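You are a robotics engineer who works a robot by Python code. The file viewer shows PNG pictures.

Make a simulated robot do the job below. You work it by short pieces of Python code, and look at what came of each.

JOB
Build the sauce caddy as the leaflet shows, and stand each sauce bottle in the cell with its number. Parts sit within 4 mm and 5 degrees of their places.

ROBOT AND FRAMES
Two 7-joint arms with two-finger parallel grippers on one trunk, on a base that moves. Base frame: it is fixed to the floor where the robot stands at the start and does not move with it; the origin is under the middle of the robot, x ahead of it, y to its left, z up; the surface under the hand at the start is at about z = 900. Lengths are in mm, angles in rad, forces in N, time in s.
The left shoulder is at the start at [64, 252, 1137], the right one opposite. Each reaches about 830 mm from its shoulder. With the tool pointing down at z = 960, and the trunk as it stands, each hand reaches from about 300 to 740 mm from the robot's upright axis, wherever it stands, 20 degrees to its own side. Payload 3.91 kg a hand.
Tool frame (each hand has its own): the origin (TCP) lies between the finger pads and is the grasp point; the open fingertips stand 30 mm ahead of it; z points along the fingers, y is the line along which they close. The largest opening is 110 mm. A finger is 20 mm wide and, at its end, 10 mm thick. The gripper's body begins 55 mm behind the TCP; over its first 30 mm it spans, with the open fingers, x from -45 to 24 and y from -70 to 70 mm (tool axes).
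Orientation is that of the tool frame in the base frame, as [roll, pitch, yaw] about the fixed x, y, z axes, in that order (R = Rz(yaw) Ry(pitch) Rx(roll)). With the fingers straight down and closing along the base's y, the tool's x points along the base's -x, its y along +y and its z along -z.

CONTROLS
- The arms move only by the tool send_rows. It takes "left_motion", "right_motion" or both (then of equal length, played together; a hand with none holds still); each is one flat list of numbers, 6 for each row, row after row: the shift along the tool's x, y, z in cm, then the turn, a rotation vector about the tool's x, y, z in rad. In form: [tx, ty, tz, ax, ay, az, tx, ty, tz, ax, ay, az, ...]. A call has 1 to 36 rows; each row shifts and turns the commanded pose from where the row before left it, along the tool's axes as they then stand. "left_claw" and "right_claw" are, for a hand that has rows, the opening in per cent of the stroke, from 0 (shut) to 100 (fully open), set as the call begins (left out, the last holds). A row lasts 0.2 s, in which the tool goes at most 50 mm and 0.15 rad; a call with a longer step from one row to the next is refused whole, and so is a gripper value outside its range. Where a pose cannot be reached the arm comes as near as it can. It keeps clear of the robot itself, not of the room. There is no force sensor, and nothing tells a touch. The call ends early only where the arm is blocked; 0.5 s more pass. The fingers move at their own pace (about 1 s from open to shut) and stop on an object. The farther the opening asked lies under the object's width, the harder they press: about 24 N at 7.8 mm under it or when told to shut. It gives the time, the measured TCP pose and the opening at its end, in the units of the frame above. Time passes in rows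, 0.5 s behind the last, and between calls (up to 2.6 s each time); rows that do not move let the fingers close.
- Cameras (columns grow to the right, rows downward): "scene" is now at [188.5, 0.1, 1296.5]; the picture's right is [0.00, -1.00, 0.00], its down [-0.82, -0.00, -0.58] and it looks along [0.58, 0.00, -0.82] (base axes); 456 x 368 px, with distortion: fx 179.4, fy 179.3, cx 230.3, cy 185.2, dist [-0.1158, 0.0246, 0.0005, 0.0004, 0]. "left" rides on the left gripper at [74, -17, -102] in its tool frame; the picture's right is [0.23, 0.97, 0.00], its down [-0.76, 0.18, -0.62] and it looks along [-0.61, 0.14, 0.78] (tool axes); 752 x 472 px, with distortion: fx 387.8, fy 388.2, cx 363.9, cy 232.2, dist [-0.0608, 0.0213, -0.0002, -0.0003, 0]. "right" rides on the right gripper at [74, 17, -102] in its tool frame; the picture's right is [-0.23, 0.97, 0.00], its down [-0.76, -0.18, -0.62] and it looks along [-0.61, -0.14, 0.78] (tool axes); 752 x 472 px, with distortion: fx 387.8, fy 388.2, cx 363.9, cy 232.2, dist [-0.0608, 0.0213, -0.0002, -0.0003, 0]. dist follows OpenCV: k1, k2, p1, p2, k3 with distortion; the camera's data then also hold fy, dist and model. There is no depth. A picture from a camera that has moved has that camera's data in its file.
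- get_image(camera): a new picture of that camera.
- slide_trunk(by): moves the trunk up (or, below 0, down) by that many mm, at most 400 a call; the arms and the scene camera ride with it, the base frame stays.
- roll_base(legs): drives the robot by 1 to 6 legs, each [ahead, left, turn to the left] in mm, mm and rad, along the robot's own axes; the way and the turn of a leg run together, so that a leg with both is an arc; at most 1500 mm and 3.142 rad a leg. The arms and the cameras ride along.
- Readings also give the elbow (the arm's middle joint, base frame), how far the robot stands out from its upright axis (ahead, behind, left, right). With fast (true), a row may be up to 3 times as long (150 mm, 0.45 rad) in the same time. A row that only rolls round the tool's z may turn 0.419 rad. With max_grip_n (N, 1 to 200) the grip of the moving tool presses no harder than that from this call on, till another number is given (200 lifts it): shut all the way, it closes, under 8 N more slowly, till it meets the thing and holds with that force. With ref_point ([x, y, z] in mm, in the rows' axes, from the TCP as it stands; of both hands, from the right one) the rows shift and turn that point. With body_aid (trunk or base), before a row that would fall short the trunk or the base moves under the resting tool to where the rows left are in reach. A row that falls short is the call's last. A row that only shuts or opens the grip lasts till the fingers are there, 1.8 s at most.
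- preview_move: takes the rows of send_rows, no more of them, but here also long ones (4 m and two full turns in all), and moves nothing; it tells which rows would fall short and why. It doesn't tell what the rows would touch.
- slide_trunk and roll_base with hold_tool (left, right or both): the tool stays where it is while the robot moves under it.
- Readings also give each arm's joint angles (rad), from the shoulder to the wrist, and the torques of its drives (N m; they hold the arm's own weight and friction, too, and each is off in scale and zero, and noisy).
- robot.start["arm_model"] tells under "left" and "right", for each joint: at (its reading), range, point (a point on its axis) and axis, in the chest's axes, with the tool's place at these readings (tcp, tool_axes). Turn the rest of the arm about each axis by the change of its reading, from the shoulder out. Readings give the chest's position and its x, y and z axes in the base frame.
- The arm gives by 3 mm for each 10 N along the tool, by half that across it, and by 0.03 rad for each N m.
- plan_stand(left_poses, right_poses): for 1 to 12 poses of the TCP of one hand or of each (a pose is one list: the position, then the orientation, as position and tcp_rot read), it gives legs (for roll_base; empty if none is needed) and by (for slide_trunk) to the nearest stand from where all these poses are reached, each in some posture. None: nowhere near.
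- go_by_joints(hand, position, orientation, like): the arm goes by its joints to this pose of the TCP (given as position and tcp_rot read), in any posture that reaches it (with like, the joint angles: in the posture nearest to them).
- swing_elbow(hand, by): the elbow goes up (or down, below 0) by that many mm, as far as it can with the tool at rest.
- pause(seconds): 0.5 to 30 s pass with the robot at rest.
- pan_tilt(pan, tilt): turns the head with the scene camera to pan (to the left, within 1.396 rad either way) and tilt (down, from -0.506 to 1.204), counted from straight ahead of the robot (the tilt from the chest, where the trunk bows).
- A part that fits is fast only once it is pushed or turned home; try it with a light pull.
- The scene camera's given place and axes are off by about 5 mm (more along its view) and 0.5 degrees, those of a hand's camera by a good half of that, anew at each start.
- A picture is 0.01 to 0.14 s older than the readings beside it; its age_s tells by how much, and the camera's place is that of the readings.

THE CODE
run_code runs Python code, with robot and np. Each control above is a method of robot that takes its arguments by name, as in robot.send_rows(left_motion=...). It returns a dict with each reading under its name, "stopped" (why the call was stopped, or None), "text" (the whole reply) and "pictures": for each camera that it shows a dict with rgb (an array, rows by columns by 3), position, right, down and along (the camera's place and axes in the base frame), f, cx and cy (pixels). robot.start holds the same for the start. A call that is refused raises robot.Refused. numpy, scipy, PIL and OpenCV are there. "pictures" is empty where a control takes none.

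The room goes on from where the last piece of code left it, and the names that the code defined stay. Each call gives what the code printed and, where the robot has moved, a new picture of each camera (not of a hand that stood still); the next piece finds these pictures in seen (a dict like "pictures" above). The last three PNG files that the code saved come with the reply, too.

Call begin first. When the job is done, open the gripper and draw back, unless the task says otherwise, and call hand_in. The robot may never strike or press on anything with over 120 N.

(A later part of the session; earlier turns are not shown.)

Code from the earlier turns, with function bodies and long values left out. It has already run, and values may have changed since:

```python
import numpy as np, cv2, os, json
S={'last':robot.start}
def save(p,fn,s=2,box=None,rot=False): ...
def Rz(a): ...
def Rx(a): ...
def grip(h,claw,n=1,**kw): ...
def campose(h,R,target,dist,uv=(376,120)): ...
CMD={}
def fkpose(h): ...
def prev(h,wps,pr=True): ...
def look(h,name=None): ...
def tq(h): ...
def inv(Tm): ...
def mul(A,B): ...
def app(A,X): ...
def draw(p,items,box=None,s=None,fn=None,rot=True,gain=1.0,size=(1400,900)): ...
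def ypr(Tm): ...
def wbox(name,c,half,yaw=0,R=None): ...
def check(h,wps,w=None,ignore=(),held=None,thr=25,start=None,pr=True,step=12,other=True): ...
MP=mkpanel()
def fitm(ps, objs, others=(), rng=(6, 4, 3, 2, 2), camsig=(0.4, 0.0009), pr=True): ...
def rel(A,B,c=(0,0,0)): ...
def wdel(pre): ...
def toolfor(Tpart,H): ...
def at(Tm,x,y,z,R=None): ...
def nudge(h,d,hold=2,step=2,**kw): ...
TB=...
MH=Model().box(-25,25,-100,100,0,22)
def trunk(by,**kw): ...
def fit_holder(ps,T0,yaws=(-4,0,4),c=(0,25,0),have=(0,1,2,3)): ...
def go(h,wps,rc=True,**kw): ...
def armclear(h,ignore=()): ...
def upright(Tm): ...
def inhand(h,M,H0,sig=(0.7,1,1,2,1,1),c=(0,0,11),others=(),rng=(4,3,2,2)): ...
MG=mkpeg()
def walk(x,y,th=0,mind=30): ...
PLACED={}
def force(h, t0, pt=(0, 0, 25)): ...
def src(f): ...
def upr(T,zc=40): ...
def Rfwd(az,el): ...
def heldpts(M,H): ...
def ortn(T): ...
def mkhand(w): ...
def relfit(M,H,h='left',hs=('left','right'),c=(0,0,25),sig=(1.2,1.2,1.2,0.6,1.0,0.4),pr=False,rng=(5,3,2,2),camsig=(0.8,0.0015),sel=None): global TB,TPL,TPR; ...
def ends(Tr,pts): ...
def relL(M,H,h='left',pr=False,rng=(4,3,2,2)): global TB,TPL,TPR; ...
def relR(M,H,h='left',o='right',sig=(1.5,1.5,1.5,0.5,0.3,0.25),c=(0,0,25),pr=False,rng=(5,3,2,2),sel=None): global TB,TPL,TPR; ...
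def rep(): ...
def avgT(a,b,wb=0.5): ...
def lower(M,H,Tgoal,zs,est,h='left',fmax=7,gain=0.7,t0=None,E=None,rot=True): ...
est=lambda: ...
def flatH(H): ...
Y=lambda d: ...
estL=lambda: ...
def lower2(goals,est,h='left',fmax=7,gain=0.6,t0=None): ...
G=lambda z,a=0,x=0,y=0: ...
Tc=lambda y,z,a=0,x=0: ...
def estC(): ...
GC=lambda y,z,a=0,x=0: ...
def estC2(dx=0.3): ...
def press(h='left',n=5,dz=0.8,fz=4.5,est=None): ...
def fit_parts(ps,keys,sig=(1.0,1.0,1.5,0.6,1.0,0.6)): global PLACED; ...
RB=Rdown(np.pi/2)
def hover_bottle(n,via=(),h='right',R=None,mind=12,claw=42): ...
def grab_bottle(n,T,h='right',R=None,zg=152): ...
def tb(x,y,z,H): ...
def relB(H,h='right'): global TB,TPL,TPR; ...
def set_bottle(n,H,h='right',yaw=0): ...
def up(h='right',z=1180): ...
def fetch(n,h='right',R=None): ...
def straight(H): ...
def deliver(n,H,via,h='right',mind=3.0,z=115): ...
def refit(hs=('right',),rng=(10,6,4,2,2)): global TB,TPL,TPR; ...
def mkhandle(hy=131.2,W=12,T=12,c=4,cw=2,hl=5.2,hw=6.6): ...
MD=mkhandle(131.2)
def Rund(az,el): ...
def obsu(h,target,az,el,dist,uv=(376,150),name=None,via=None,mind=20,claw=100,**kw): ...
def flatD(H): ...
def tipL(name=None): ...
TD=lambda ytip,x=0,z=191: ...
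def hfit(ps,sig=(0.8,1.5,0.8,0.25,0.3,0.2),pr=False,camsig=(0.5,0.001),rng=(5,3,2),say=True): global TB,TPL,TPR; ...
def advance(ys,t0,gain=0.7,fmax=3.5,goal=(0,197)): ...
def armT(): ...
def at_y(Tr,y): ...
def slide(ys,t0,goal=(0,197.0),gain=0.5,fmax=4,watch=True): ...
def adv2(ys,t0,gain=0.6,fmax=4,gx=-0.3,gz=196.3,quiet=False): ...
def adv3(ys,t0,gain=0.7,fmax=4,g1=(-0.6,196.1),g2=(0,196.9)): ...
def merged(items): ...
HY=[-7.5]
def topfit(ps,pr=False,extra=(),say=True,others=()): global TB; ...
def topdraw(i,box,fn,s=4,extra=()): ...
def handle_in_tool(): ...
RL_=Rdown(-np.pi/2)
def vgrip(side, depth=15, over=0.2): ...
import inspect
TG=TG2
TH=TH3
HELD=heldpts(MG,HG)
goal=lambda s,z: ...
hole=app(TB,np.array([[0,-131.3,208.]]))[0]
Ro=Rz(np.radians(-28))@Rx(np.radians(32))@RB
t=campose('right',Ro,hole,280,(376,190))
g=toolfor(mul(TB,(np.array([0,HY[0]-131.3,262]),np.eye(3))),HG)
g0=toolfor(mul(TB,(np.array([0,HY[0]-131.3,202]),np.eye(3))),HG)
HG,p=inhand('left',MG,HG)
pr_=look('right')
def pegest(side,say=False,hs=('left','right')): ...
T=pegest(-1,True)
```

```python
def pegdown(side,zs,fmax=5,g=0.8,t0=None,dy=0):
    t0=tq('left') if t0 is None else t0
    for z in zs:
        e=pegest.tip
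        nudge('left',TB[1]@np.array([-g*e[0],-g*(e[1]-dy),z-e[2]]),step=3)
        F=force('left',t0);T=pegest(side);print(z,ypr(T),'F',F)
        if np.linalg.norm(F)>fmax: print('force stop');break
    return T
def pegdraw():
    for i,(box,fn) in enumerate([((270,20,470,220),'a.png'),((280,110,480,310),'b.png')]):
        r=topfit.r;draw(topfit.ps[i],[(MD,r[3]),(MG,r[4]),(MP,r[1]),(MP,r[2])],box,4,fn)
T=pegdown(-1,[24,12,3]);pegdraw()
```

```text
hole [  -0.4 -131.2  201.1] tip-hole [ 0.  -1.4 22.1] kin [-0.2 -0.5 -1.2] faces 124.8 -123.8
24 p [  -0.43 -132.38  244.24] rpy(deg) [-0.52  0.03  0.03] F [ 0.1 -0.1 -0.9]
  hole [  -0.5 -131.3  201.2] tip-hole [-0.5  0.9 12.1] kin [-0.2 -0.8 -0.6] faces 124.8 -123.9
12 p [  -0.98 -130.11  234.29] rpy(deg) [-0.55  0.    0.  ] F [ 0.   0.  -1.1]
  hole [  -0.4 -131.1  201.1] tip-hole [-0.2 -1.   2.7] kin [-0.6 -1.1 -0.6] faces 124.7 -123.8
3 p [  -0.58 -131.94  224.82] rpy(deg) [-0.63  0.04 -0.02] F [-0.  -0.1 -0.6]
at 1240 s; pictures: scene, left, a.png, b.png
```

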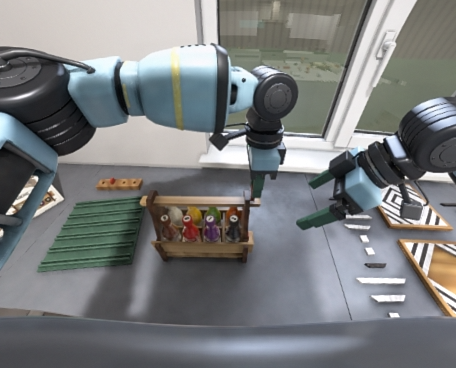

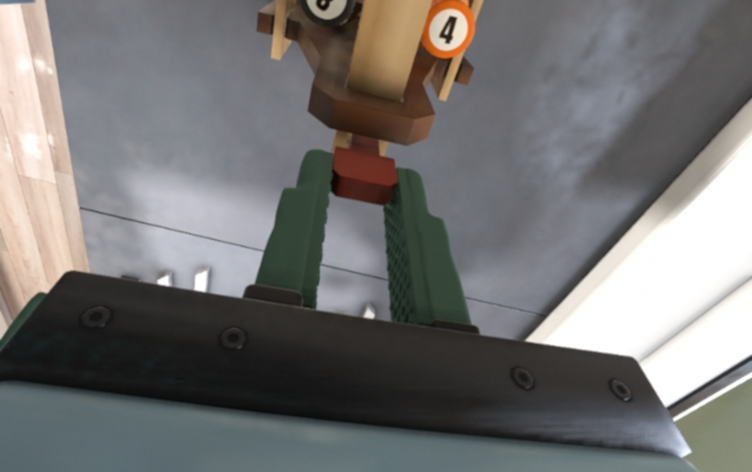

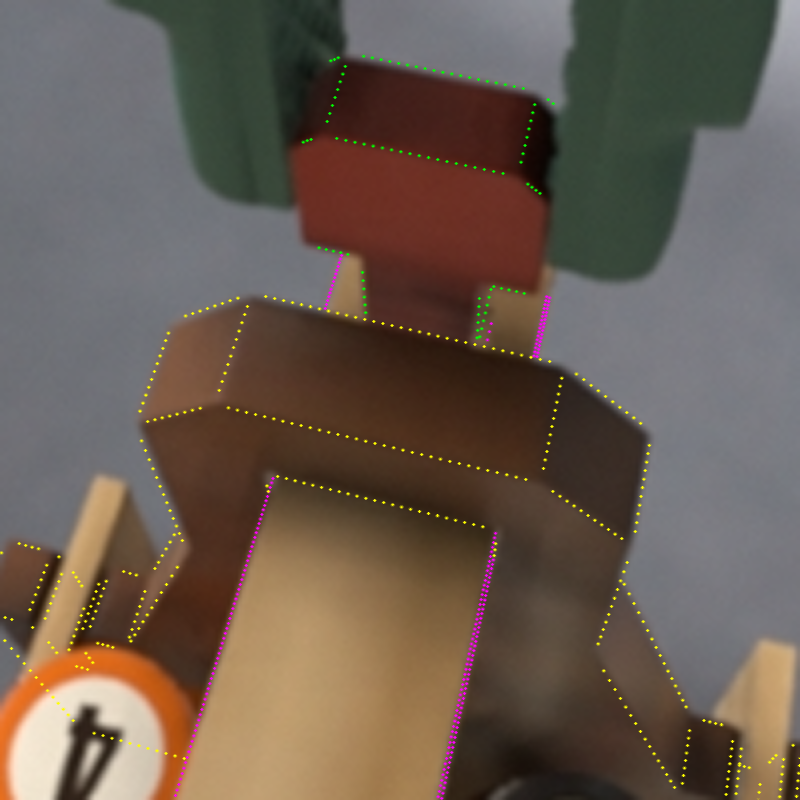

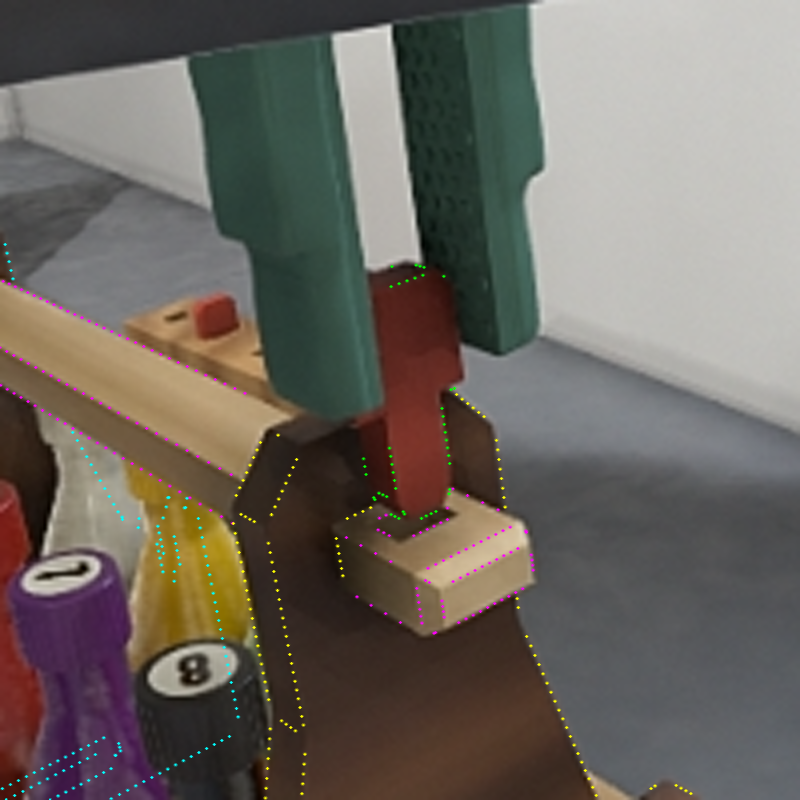

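```python
T=pegdown(-1,[0.5,-2.5,-6,-10,-14,-18],g=0.4);pegdraw()
```

```text
hole [  -0.5 -131.3  201.2] tip-hole [-0.2 -1.2  1.3] kin [-0.3 -1.1 -0. ] faces 124.8 -123.9
0.5 p [  -0.72 -132.2   223.54] rpy(deg) [-0.66 -0.02  0.02] F [ 0.  -0.1 -0.1]
  hole [  -0.2 -131.2  201.2] tip-hole [ 0.5 -0.5 -4.1] kin [-0.8 -0.7 -0.1] faces 124.4 -123.7
-2.5 p [   0.29 -131.57  218.11] rpy(deg) [-0.48  0.08 -0.  ] F [ 0.   0.4 -0.1]
  hole [   0.  -130.9  201.2] tip-hole [ 0.3 -0.  -5.6] kin [ 0.  -0.4 -0. ] faces 124.9 -123.2
-6 p [   0.3  -130.75  216.56] rpy(deg) [-0.51  0.08  0.18] F [-0.2  0.2  0.5]
  hole [   0.1 -130.8  201.2] tip-hole [  0.1  -0.2 -10.3] kin [-0.5 -0.5 -0.1] faces 124.9 -123.3
-10 p [   0.2  -130.83  211.94] rpy(deg) [-0.45  0.06  0.09] F [-0.   0.1 -0. ]
  hole [  -0.1 -131.1  201.5] tip-hole [ -0.4   0.5 -13.4] kin [-0.3 -1.1 -0.6] faces 124.8 -123.6
-14 p [  -0.48 -130.42  209.05] rpy(deg) [-0.5   0.06  0.1 ] F [0.  0.2 0.1]
  hole [  -0.5 -130.9  201.2] tip-hole [ -0.7   0.2 -18.4] kin [-0.7 -0.9 -0.4] faces 124.9 -123.5
-18 p [  -1.12 -130.59  203.88] rpy(deg) [-0.5   0.08  0.04] F [ 0.   0.  -0.4]
at 1245 s; pictures: scene, left, a.png, b.png
```

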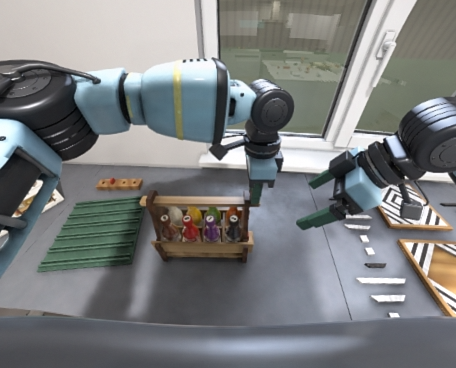

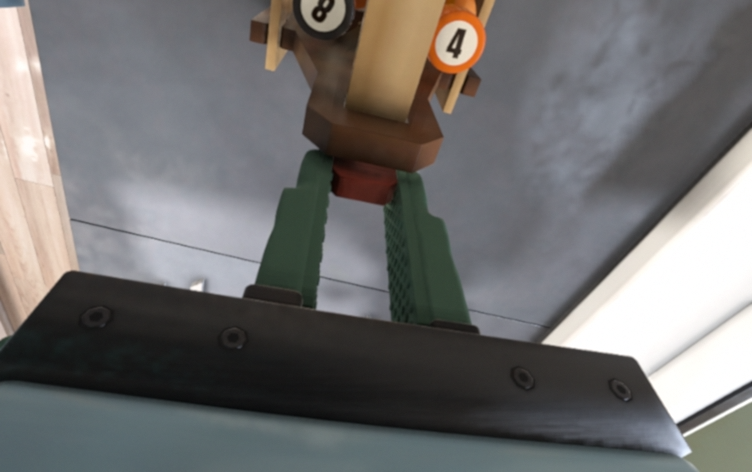

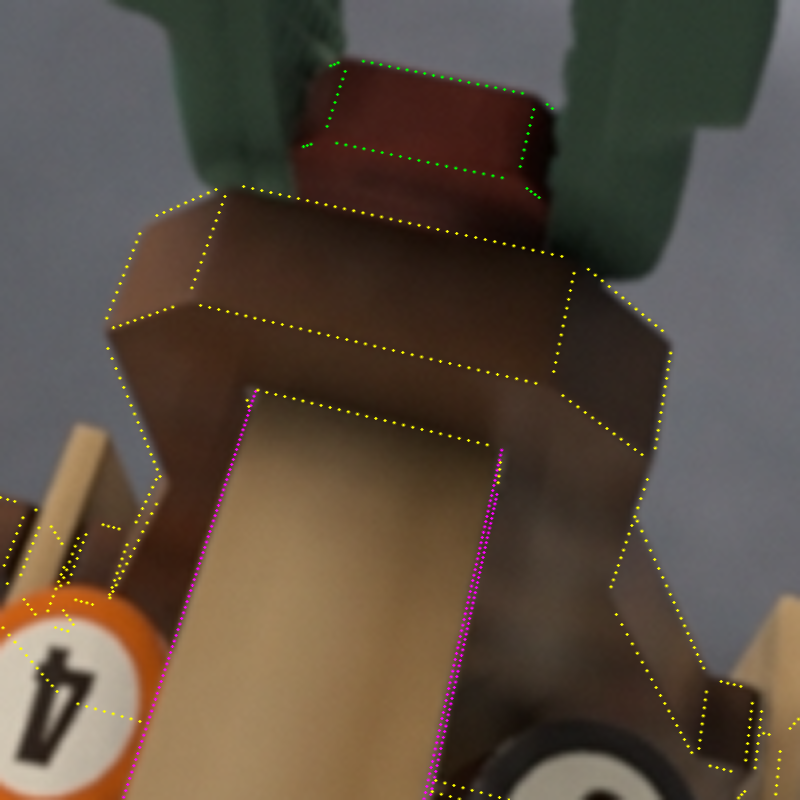

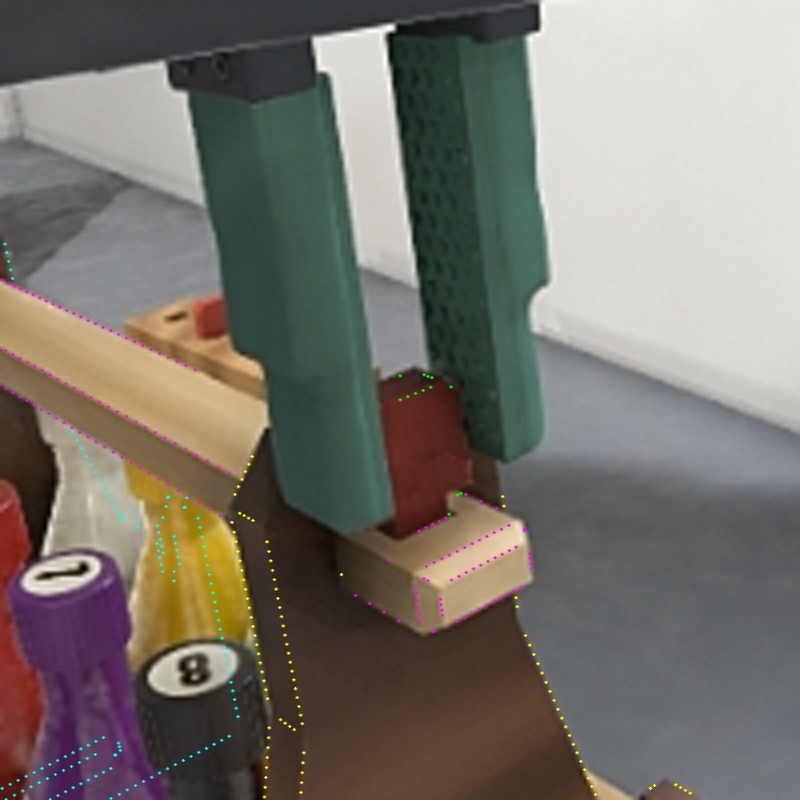

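```python
nudge('left',[0.4,-0.3,-0.8])
F=press('left',n=7,dz=0.7,fz=6,est=lambda:pegest(-1));pegdraw()
```

```text
hole [  -0.3 -131.   201.3] tip-hole [  0.1  -1.1 -20.2] kin [-0.6 -0.9  0.2] faces 124.7 -123.5
0.7 F [ 0.  -0.2 -1.2] p [  -0.11 -131.95  202.06] rpy(deg) [-0.52  0.13  0.06]
  hole [  -0.3 -131.   201.3] tip-hole [  0.1  -0.9 -20.9] kin [-0.8 -0.9  0. ] faces 124.6 -123.6
1.4 F [-0.1 -0.  -0.6] p [  -0.2  -131.71  201.37] rpy(deg) [-0.47  0.09 -0.04]
  hole [  -0.2 -130.8  201.1] tip-hole [  0.1  -0.5 -21.2] kin [-0.5 -0.8 -0.3] faces 124.6 -123.7
2.1 F [ 0.4 -0.2 -0.9] p [  -0.08 -131.12  200.94] rpy(deg) [-0.46  0.08  0.1 ]
  hole [   0.5 -130.7  201. ] tip-hole [  0.2  -0.5 -21.3] kin [-0.6 -0.9 -0.5] faces 124.5 -123.8
2.8 F [-0.2  0.  -0.5] p [   0.78 -131.1   200.74] rpy(deg) [-0.5   0.11  0.08]
  hole [   0.5 -130.8  200.9] tip-hole [  0.1  -0.5 -21.2] kin [-0.6 -0.9 -0.3] faces 124.5 -123.9
3.5 F [ 0.4 -0.3  1.2] p [   0.7  -131.12  200.67] rpy(deg) [-0.51  0.1   0.09]
  hole [   0.5 -130.8  200.9] tip-hole [  0.2  -0.5 -21.2] kin [-0.7 -0.9 -0.4] faces 124.5 -124.0
4.2 F [-0.5  0.2  4.7] p [   0.71 -131.11  200.69] rpy(deg) [-0.51  0.1   0.09]
  hole [   0.5 -130.9  200.9] tip-hole [  0.1  -0.6 -21.4] kin [-1.2 -1.2 -0.4] faces 124.6 -124.1
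4.9 F [-0.  -0.2  4. ] p [   0.69 -131.31  200.5 ] rpy(deg) [-0.47  0.12 -0.01]
at 1251 s; pictures: scene, left, a.png, b.png
```

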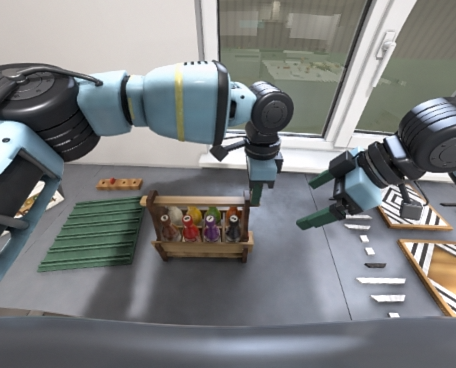

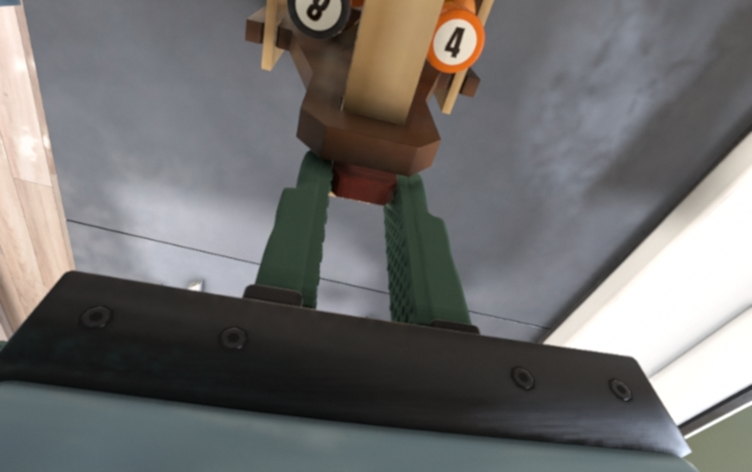

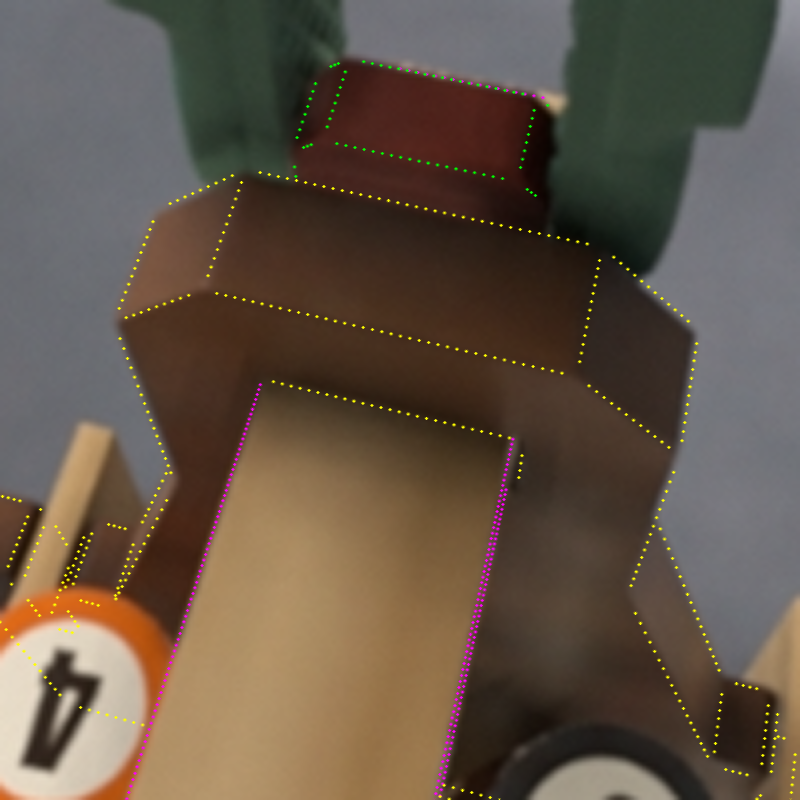

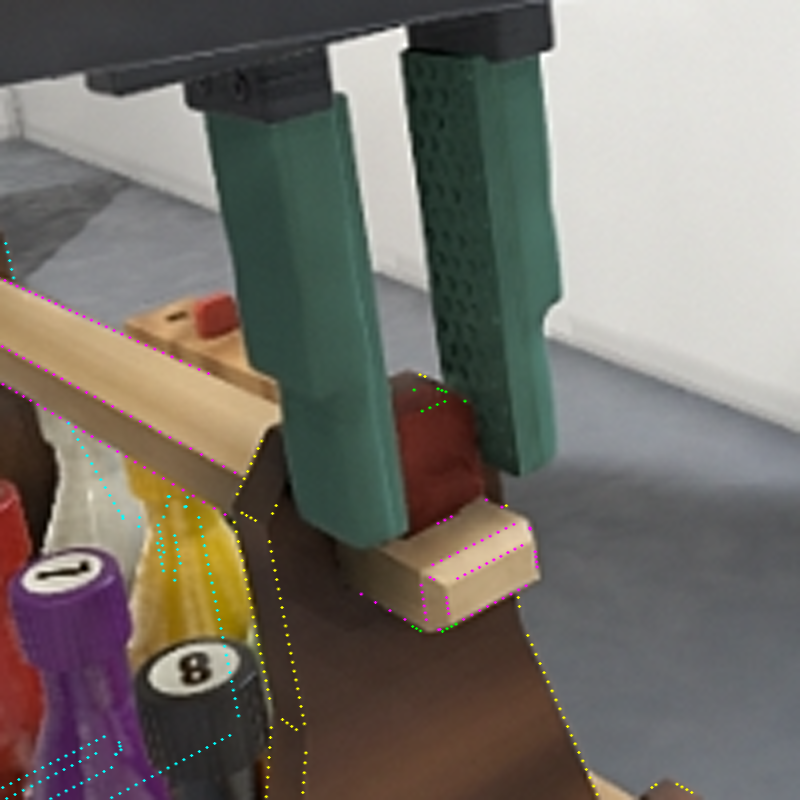

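```python
nudge('left',[0,0,1.0])
grip('left',32,3)
nudge('left',[0,-2,4]);nudge('left',[0,-2,50],step=8)
ps=[look('left'),look('right')]
r=topfit(ps,extra=[dict(M=MG,T=at(TB,0,-131.3,201.3),sig=(1,1,1,1.5,1,2),c=(0,0,0))],others=[(mkhand(S['last']['left_width']),ortn(fkpose('left')))])
print('peg',ypr(mul(inv(TB),r[4])));pegdraw()
PLACED['pegTR']=(MG,mul(inv(TB),ortn(r[4]))) if isinstance(PLACED['handle'],tuple) and len(PLACED['handle'])==2 and not isinstance(PLACED['handle'][0],np.ndarray) else mul(inv(TB),ortn(r[4]))
print(type(PLACED['handle'][0]))
```

```text
left w 35.2
handle p [  0.2   -0.33 189.44] rpy(deg) [ 0.01 -0.01  0.04] | outer faces at the handle: L 124.3 R -124.4 | hole inner edges: L 125.7 R -126.3
peg p [   0.61 -131.51  201.19] rpy(deg) [ 0.05  0.02 -0.05]
<class 'Model'>
at 1256 s; pictures: scene, left, a.png, b.png
```

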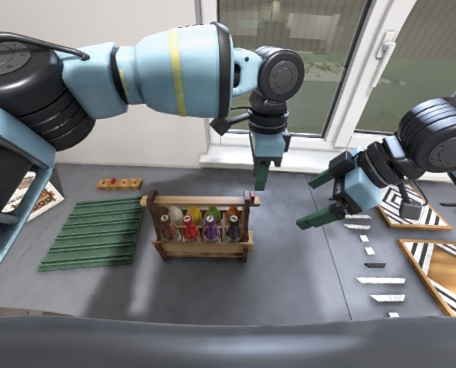

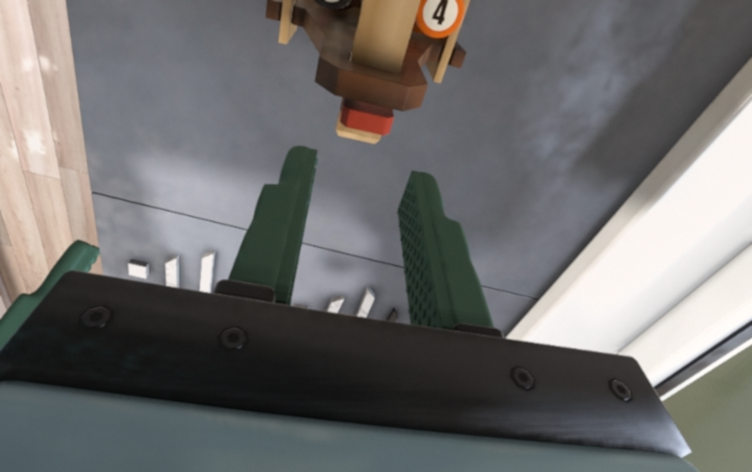

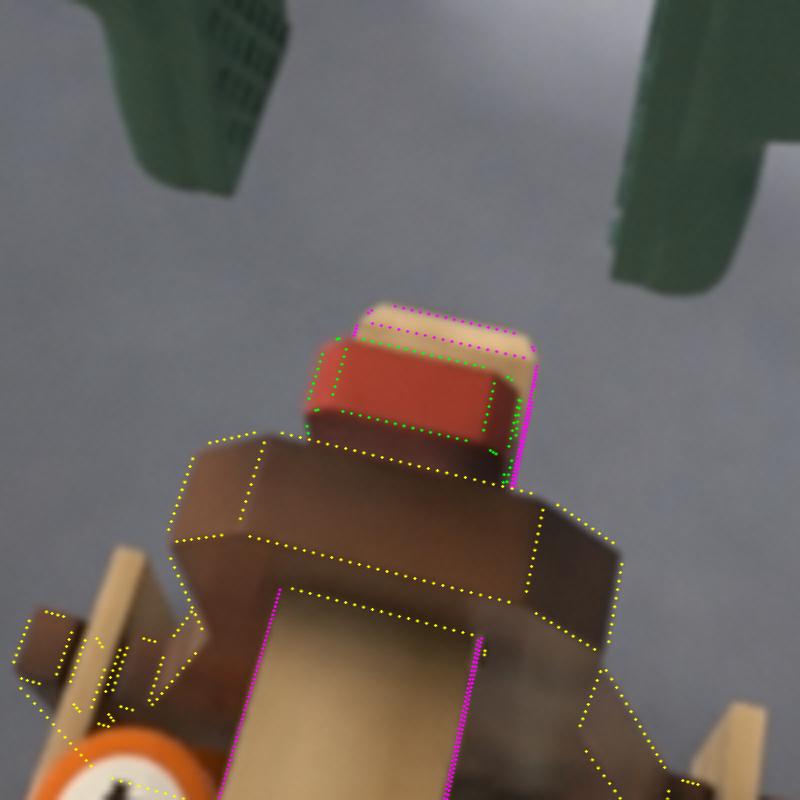

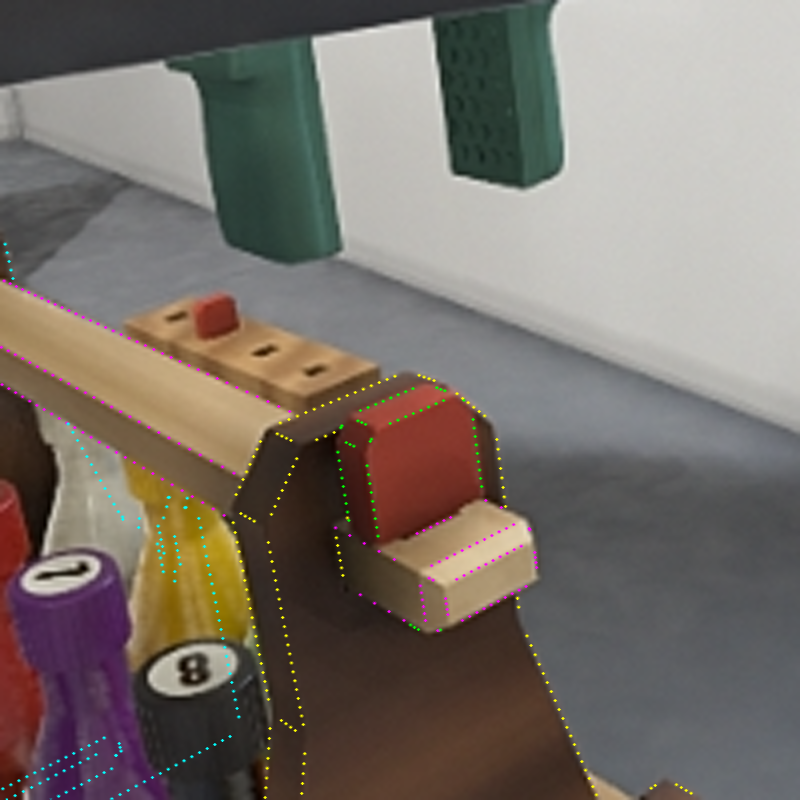

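```python
wbox_src=inspect.getsource(wbox);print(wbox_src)
go('left',[((445,-60,1235),None),((490,120,1235),RL_)],mind=20)
go('right',[((430,-260,1250),RB),((475,-310,1260),RB)],mind=20)
walk(62,396,mind=25)
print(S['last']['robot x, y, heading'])
trunk(-110,hold_tool='both')
print(armclear('right'),armclear('left'),CMD['right'][0],CMD['left'][0],S['last']['right_elbow'])
```

```text
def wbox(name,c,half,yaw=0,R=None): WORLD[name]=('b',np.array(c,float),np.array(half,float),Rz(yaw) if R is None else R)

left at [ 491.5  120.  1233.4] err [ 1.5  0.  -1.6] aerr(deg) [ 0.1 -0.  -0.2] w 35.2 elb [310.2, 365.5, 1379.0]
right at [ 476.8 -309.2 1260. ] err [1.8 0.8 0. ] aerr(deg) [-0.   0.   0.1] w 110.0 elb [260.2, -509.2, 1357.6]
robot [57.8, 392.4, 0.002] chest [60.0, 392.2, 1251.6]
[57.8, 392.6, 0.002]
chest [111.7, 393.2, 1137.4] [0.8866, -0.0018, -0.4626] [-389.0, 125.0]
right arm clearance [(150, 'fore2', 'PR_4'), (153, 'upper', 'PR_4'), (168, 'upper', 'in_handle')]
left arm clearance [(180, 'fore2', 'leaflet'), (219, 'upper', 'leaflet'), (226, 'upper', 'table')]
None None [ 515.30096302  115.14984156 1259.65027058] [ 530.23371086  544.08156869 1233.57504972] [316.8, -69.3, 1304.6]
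at 1269 s; pictures: scene, right, left
```

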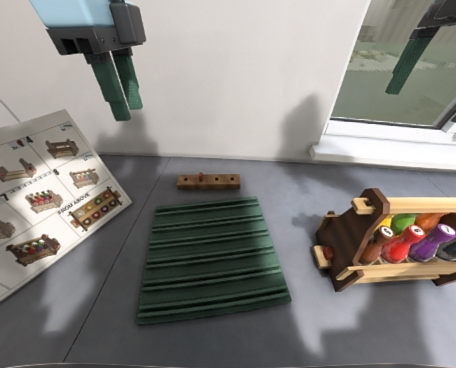

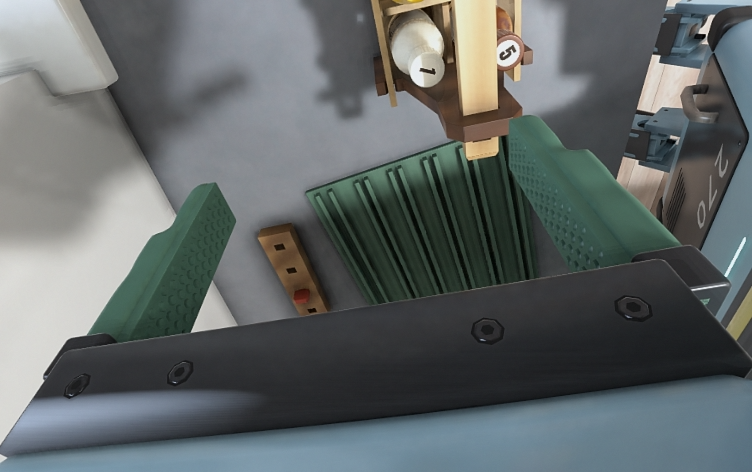

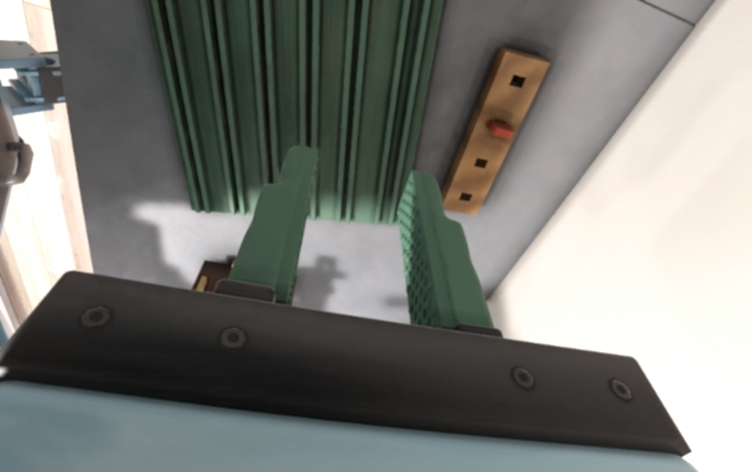

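```python
Tp=mul(upright(TG[2]),vgrip(1,over=0.0))
go('left',[((680,500,1050),Tp[1])],claw=40,mind=15,hold=2);p1=look('left')
go('left',[(Tp[0]+[0,0,40],Tp[1])],mind=10,hold=2);p2=look('left')
TH2,TG2=fit_holder([p1,p2],TH,yaws=(0,),have=(2,))
print([ypr(t) for t in TG2 if t is not None])
draw(fitm.ps[1],[(MH,TH2),(MG,TG2[2])],(250,0,520,300),3,'a.png')
```

```text
left at [ 680.1  498.6 1048.8] err [ 0.1 -1.4 -1.2] aerr(deg) [ 0.1  0.1 -0.3] w 43.7 elb [449.3, 699.9, 1204.3]
left at [ 701.9  488.4 1000.4] err [ 0.3 -1.5  0.7] aerr(deg) [-0.   0.   0.2] w 43.7 elb [457.9, 678.9, 1177.5]
2 pt [-0.34 23.87 22.05] rot(deg) [ 0.87 -0.01 -1.58]
195 p [702.32 461.03 901.07] rpy(deg) [-0.    0.    1.09]
['p [701.52 484.89 923.12] rpy(deg) [ 0.87 -0.   -0.49]']
at 1272 s; pictures: scene, left, a.png
```

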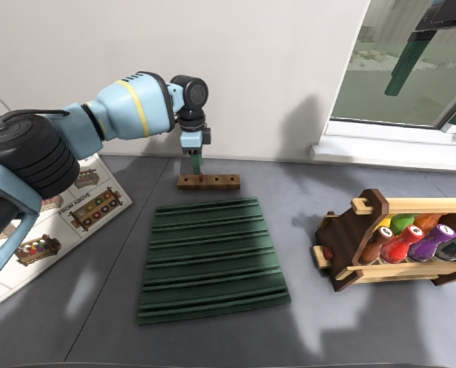

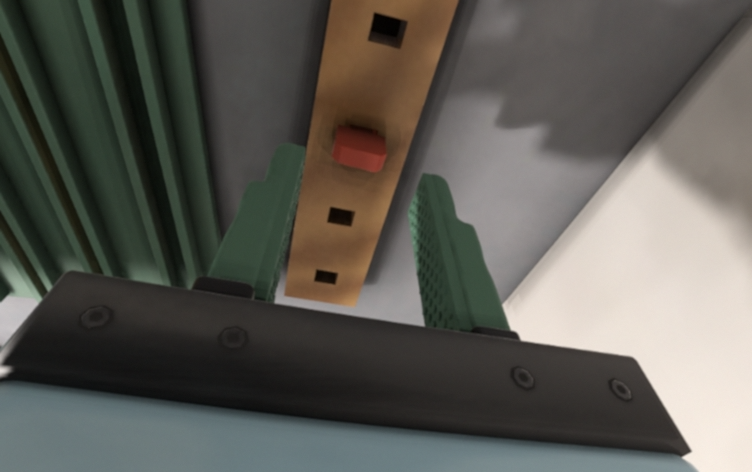

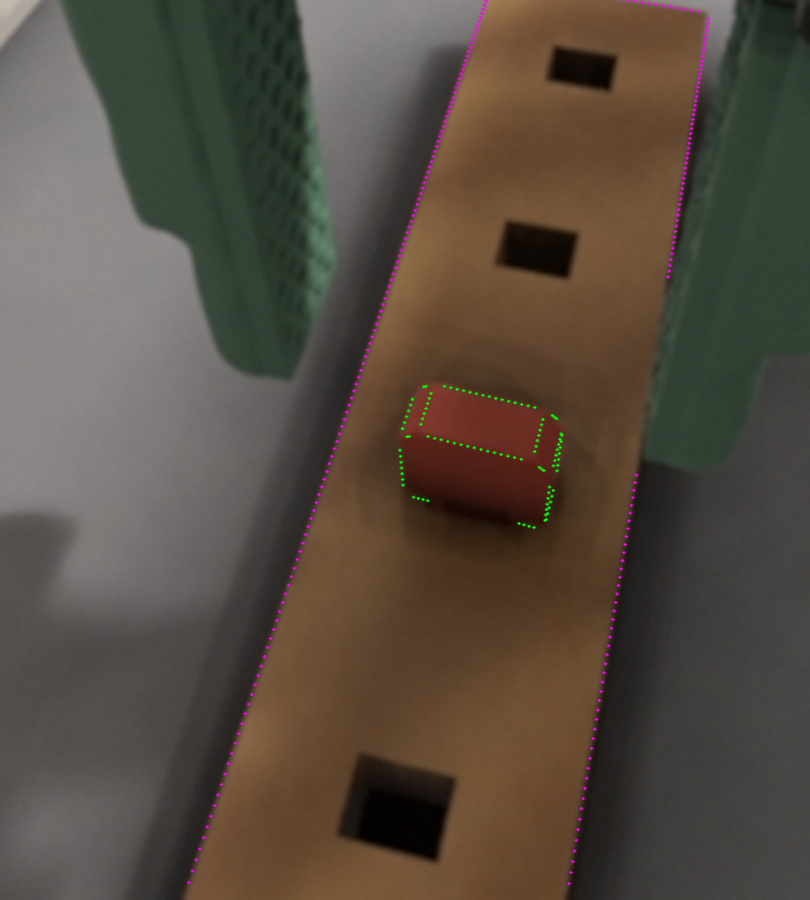

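```python
TH=TH2;TG=TG2
Tp=mul(upright(TG[2]),vgrip(1,over=0.1))
go('left',[(Tp[0]+[0,0,18],Tp[1])],claw=32,mind=2,hold=2,ignore=('peg2',))
go('left',[(Tp[0],Tp[1])],mind=2,hold=2,step=6,ignore=('peg2',))
p=look('left')
TH3,TG3=fit_holder([p],TH,yaws=(0,),have=(2,))
Tq,=fitm([p],[dict(M=MG,T=TG3[2],sig=(1,1,0.5,0.5,0.5,2),c=(0,0,11))],others=[(MH,TH3)],camsig=(0.01,1e-5),rng=(4,3,2,2))
print('tool in peg',rel(TG3[2],p['tool']),rel(Tq,p['tool']),'want',vgrip(1,over=0.1)[0])
draw(p,[(MH,TH3),(MG,Tq)],(250,20,520,320),3,'a.png')
```

```text
left at [701.  489.5 978. ] err [-0.6 -0.8 -0.1] aerr(deg) [-0.  -0.1 -0. ] w 34.9 elb [458.5, 678.3, 1167.8]
  near left ('finger', 'holder') (7.9, [702.0, 490.0, 960.0])
left at [702.1 490.8 959.3] err [ 0.5  0.5 -0.8] aerr(deg) [-0.  -0.   0.1] w 34.9 elb [459.4, 680.3, 1156.6]
2 pt [-0.47 24.44 22.03] rot(deg) [ 0.66 -0.03 -1.12]
62 p [702.07 461.02 900.79] rpy(deg) [-0.    0.    1.13]
 obj 0 [(0, 40, 0.21)] d [-0.03 -0.48  0.07  0.   -0.02 -0.24] sd [0.17 0.36 0.45 0.5  0.49 1.72]
 cams [[0.0, 0.0, -0.0]]
tool in peg pt [ 0.77  5.05 36.81] rot(deg) [127.37 126.49  -0.66] pt [ 0.79  5.53 36.73] rot(deg) [127.22 126.65  -0.67] want [ 0.    5.45 37.  ]
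at 1274 s; pictures: scene, left, a.png
```

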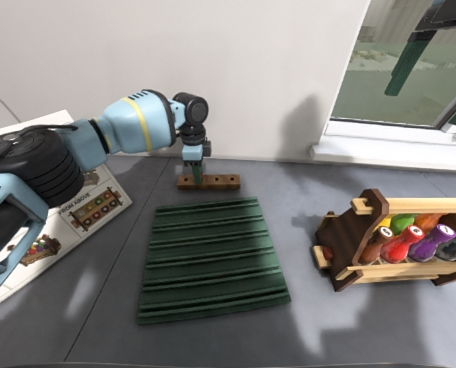

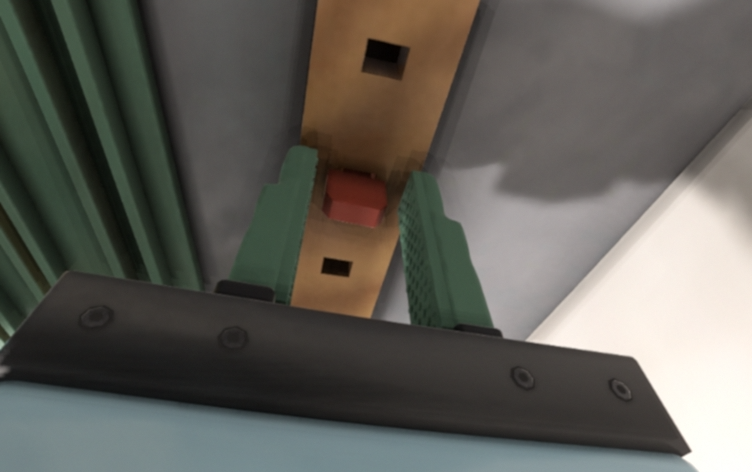

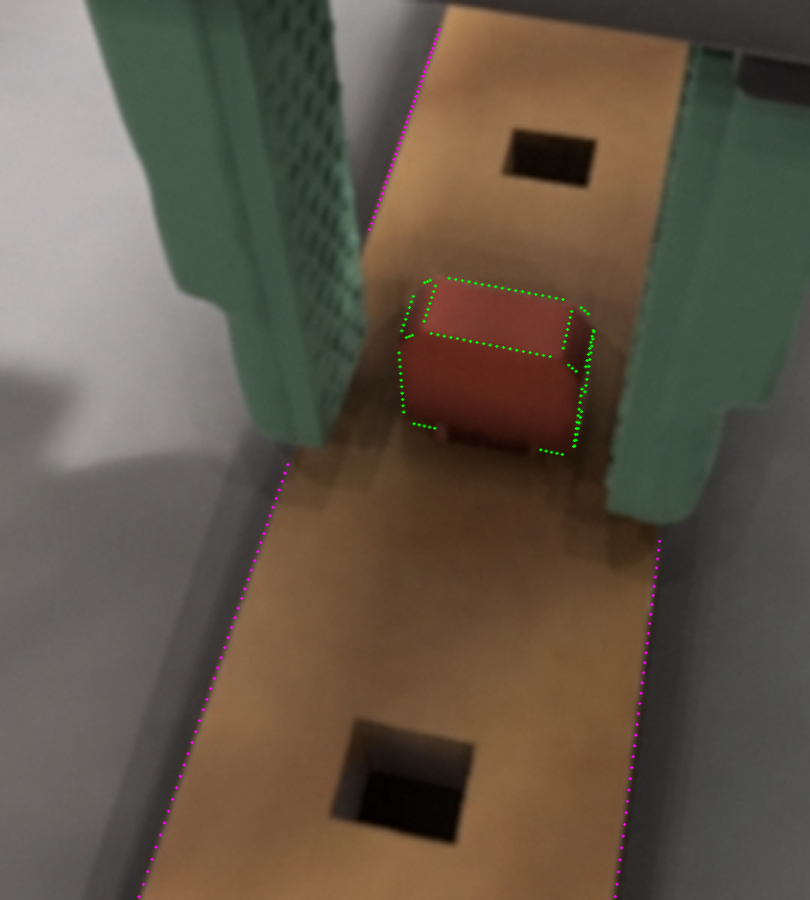

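```python
H0=mul(inv(p['tool']),Tq)
grip('left',23,2);grip('left',0,2)
HG,p=inhand('left',MG,H0);print(ypr(HG))
t0=tq('left')
for dz in (3,5,8):
    nudge('left',[0,0,dz],step=2);print(force('left',t0))
nudge('left',[0,0,25],step=5)
HG,p=inhand('left',MG,HG);print(ypr(HG),S['last']['left_width'])
draw(p,[(MG,mul(p['tool'],HG)),(MH,TH3)],(250,20,520,320),3,'a.png')
```

```text
left w 24.6
left w 22.9
inhand n 33 0.24 vs guess pt [ 0.53  0.05 11.08] rot(deg) [-0.15  0.1   0.03]
p [-5.1  -0.28 36.71] rpy(deg) [-179.5    -0.14   89.71]
[-0.4  0.3  0.3]
[ 0.1 -0.2 -0.2]
[-0.1  0.1 -0. ]
inhand n 43 0.32 vs guess pt [-0.11 -0.05 10.86] rot(deg) [-0.03  0.11  0.01]
p [-5.15 -0.41 36.85] rpy(deg) [-179.53   -0.24   89.7 ] 22.9
at 1281 s; pictures: scene, left, a.png
```

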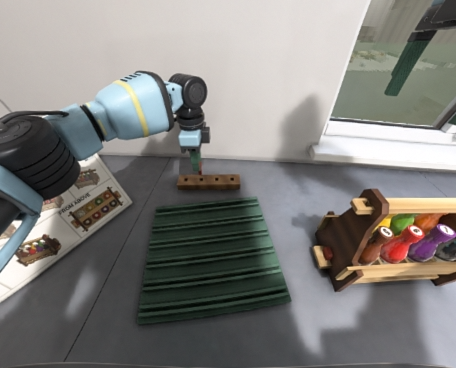

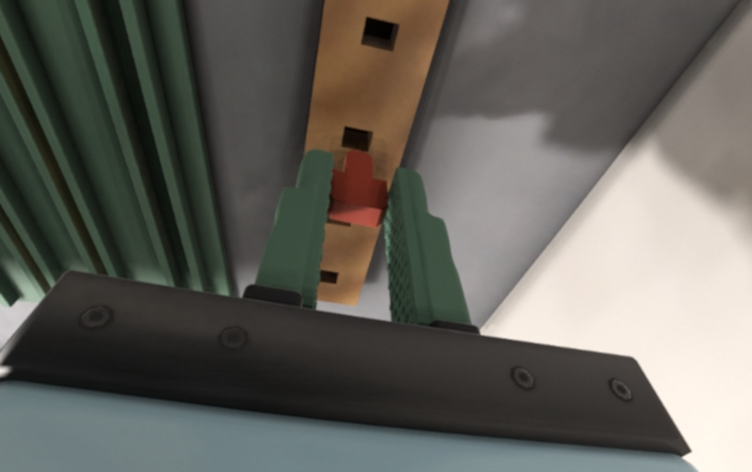

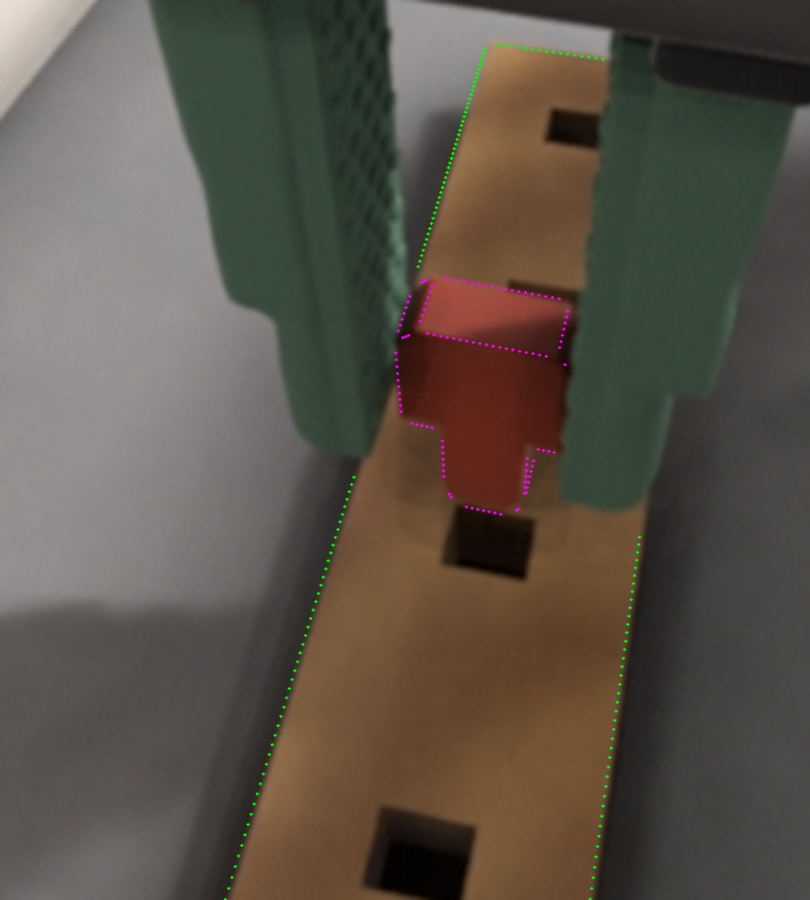

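```python
wdel('peg2');TG[2]=None;TH=TH3
HELD=heldpts(MG,HG)
go('left',[((690,490,1080),None),((520,540,1230),RL_)],held=HELD,mind=15)
trunk(110,hold_tool='both')
walk(0,70,mind=25)
print(S['last']['robot x, y, heading'],CMD['left'][0],CMD['right'][0])
ps=refit(('right','left'))
hole=app(TB,np.array([[0,131.3,215.]]))[0]
Ro=Rz(np.radians(-45))@Rx(np.radians(25))@RB
t=campose('right',Ro,hole,290,(376,170));print(t,Ro[:,2])
g=toolfor(mul(TB,(np.array([0,HY[0]+131.3,262]),np.eye(3))),HG)
go('left',[((g[0][0],g[0][1]+20,1225),g[1]),g],held=HELD,mind=15,hold=2)
check('right',[((t[0],t[1]-60,1250),Ro),(t,Ro)]);prev('right',[((t[0],t[1]-60,1250),Ro),(t,Ro)])
```

```text
left at [ 521.5  540.8 1228.2] err [ 1.5  0.8 -1.8] aerr(deg) [-0.   0.2  0.1] w 22.9 elb [385.1, 784.9, 1294.6]
chest [55.6, 393.3, 1252.5] [0.9852, -0.002, -0.1712] [-503.0, 11.0]
robot [2.2, 73.3, 0.004] chest [-1.4, 73.3, 1253.9]
[2.2, 73.0, 0.004] [ 461.82121293  221.91857408 1228.13551447] [ 458.52776628 -203.83621502 1258.50736576]
TB p [439.2   44.73 900.09] rpy(deg) [-0.01  0.08 -0.21] change [-0.1 -1.4 -2.2] [304, 232] 0.25
[ 347.06926659   89.9300405  1223.83754251] [ 0.29883624  0.29883624 -0.90630779]
  near left ('held', 'PL_4') (21.0, [440.0, 181.0, 1199.0])
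left at [ 442.4  181.1 1198.9] err [ 2.  -0.1  0. ] aerr(deg) [ 0.   0.  -0.1] w 22.9 elb [301.3, 458.8, 1363.3]
every row is in reach
at 1292 s; pictures: scene, right, left
```

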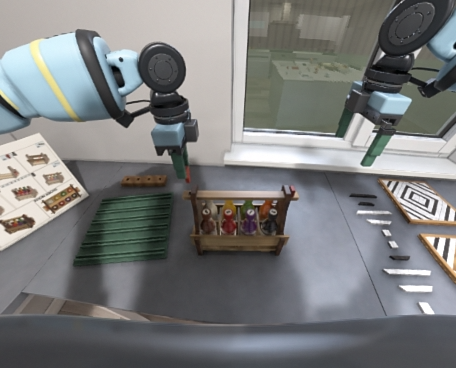

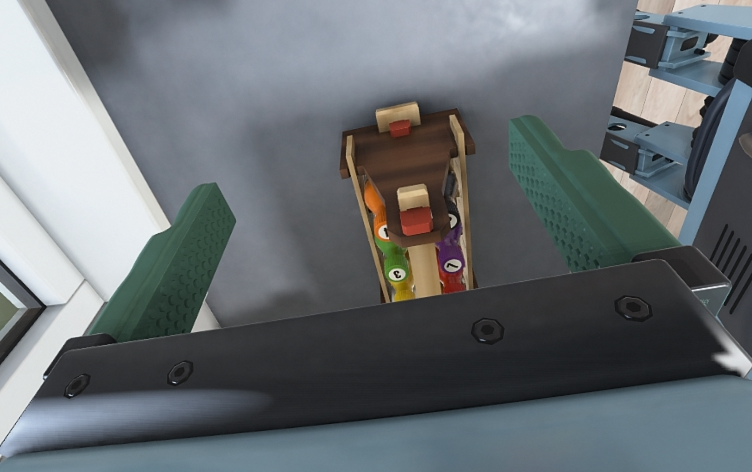

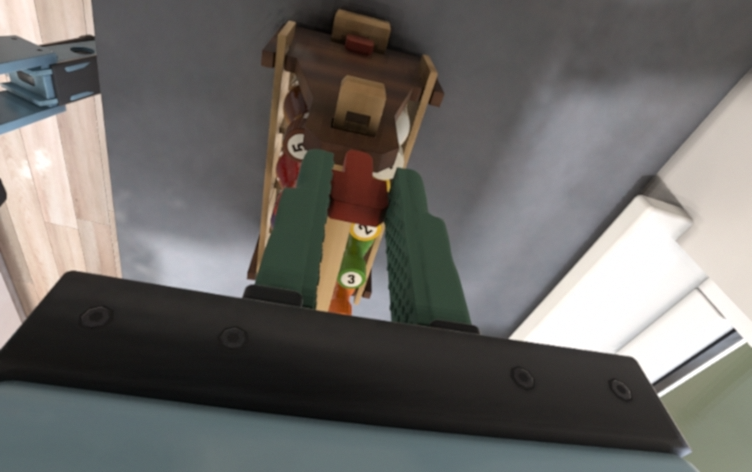

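```python
go('right',[((t[0],t[1]-60,1250),Ro),(t,Ro)],mind=20,hold=1)
g0=toolfor(mul(TB,(np.array([0,HY[0]+131.3,202]),np.eye(3))),HG)
check('left',[g0],held=HELD)
HG,p=inhand('left',MG,HG)
T=pegest(1,True);print(ypr(T))
def pegdraw(b0=(260,30,460,230),b1=(280,110,480,310)):
    for i,(box,fn) in enumerate([(b0,'a.png'),(b1,'b.png')]):
        r=topfit.r;draw(topfit.ps[i],[(MD,r[3]),(MG,r[4]),(MP,r[1])],box,4,fn)
pegdraw()
```

```text
right at [ 346.3   87.7 1225.8] err [-0.8 -2.2  2. ] aerr(deg) [ 0.  -0.1  0.3] w 110.0 elb [255.7, -267.0, 1465.5]
  near left ('held', 'in_handle') (-4.0, [440.0, 181.0, 1151.0])
  near left ('finger', 'PL_4') (1.5, [440.0, 181.0, 1139.0])
  near left ('held', 'PL_4') (1.9, [440.0, 181.0, 1139.0])
  near left ('finger', 'in_handle') (6.7, [440.0, 181.0, 1139.0])
  near left ('held', 'PL_3') (16.0, [440.0, 181.0, 1139.0])
inhand n 38 0.4 vs guess pt [ 0.16  0.02 10.67] rot(deg) [-0.89 -0.13 -0.04]
handle p [  0.58  -0.18 189.12] rpy(deg) [-0.01  0.09 -0.02] | outer faces at the handle: L 125.3 R -125.5 | hole inner edges: L 125.8 R -126.2
  hole [  0.6 131.  201.1] tip-hole [ 1.  -0.8 39.8] kin [ 0.2  0.4 -0.5] faces 125.3 -125.5
p [  1.56 130.54 261.86] rpy(deg) [-0.97 -0.2  -0.15]
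at 1295 s; pictures: scene, right, a.png, b.png
```

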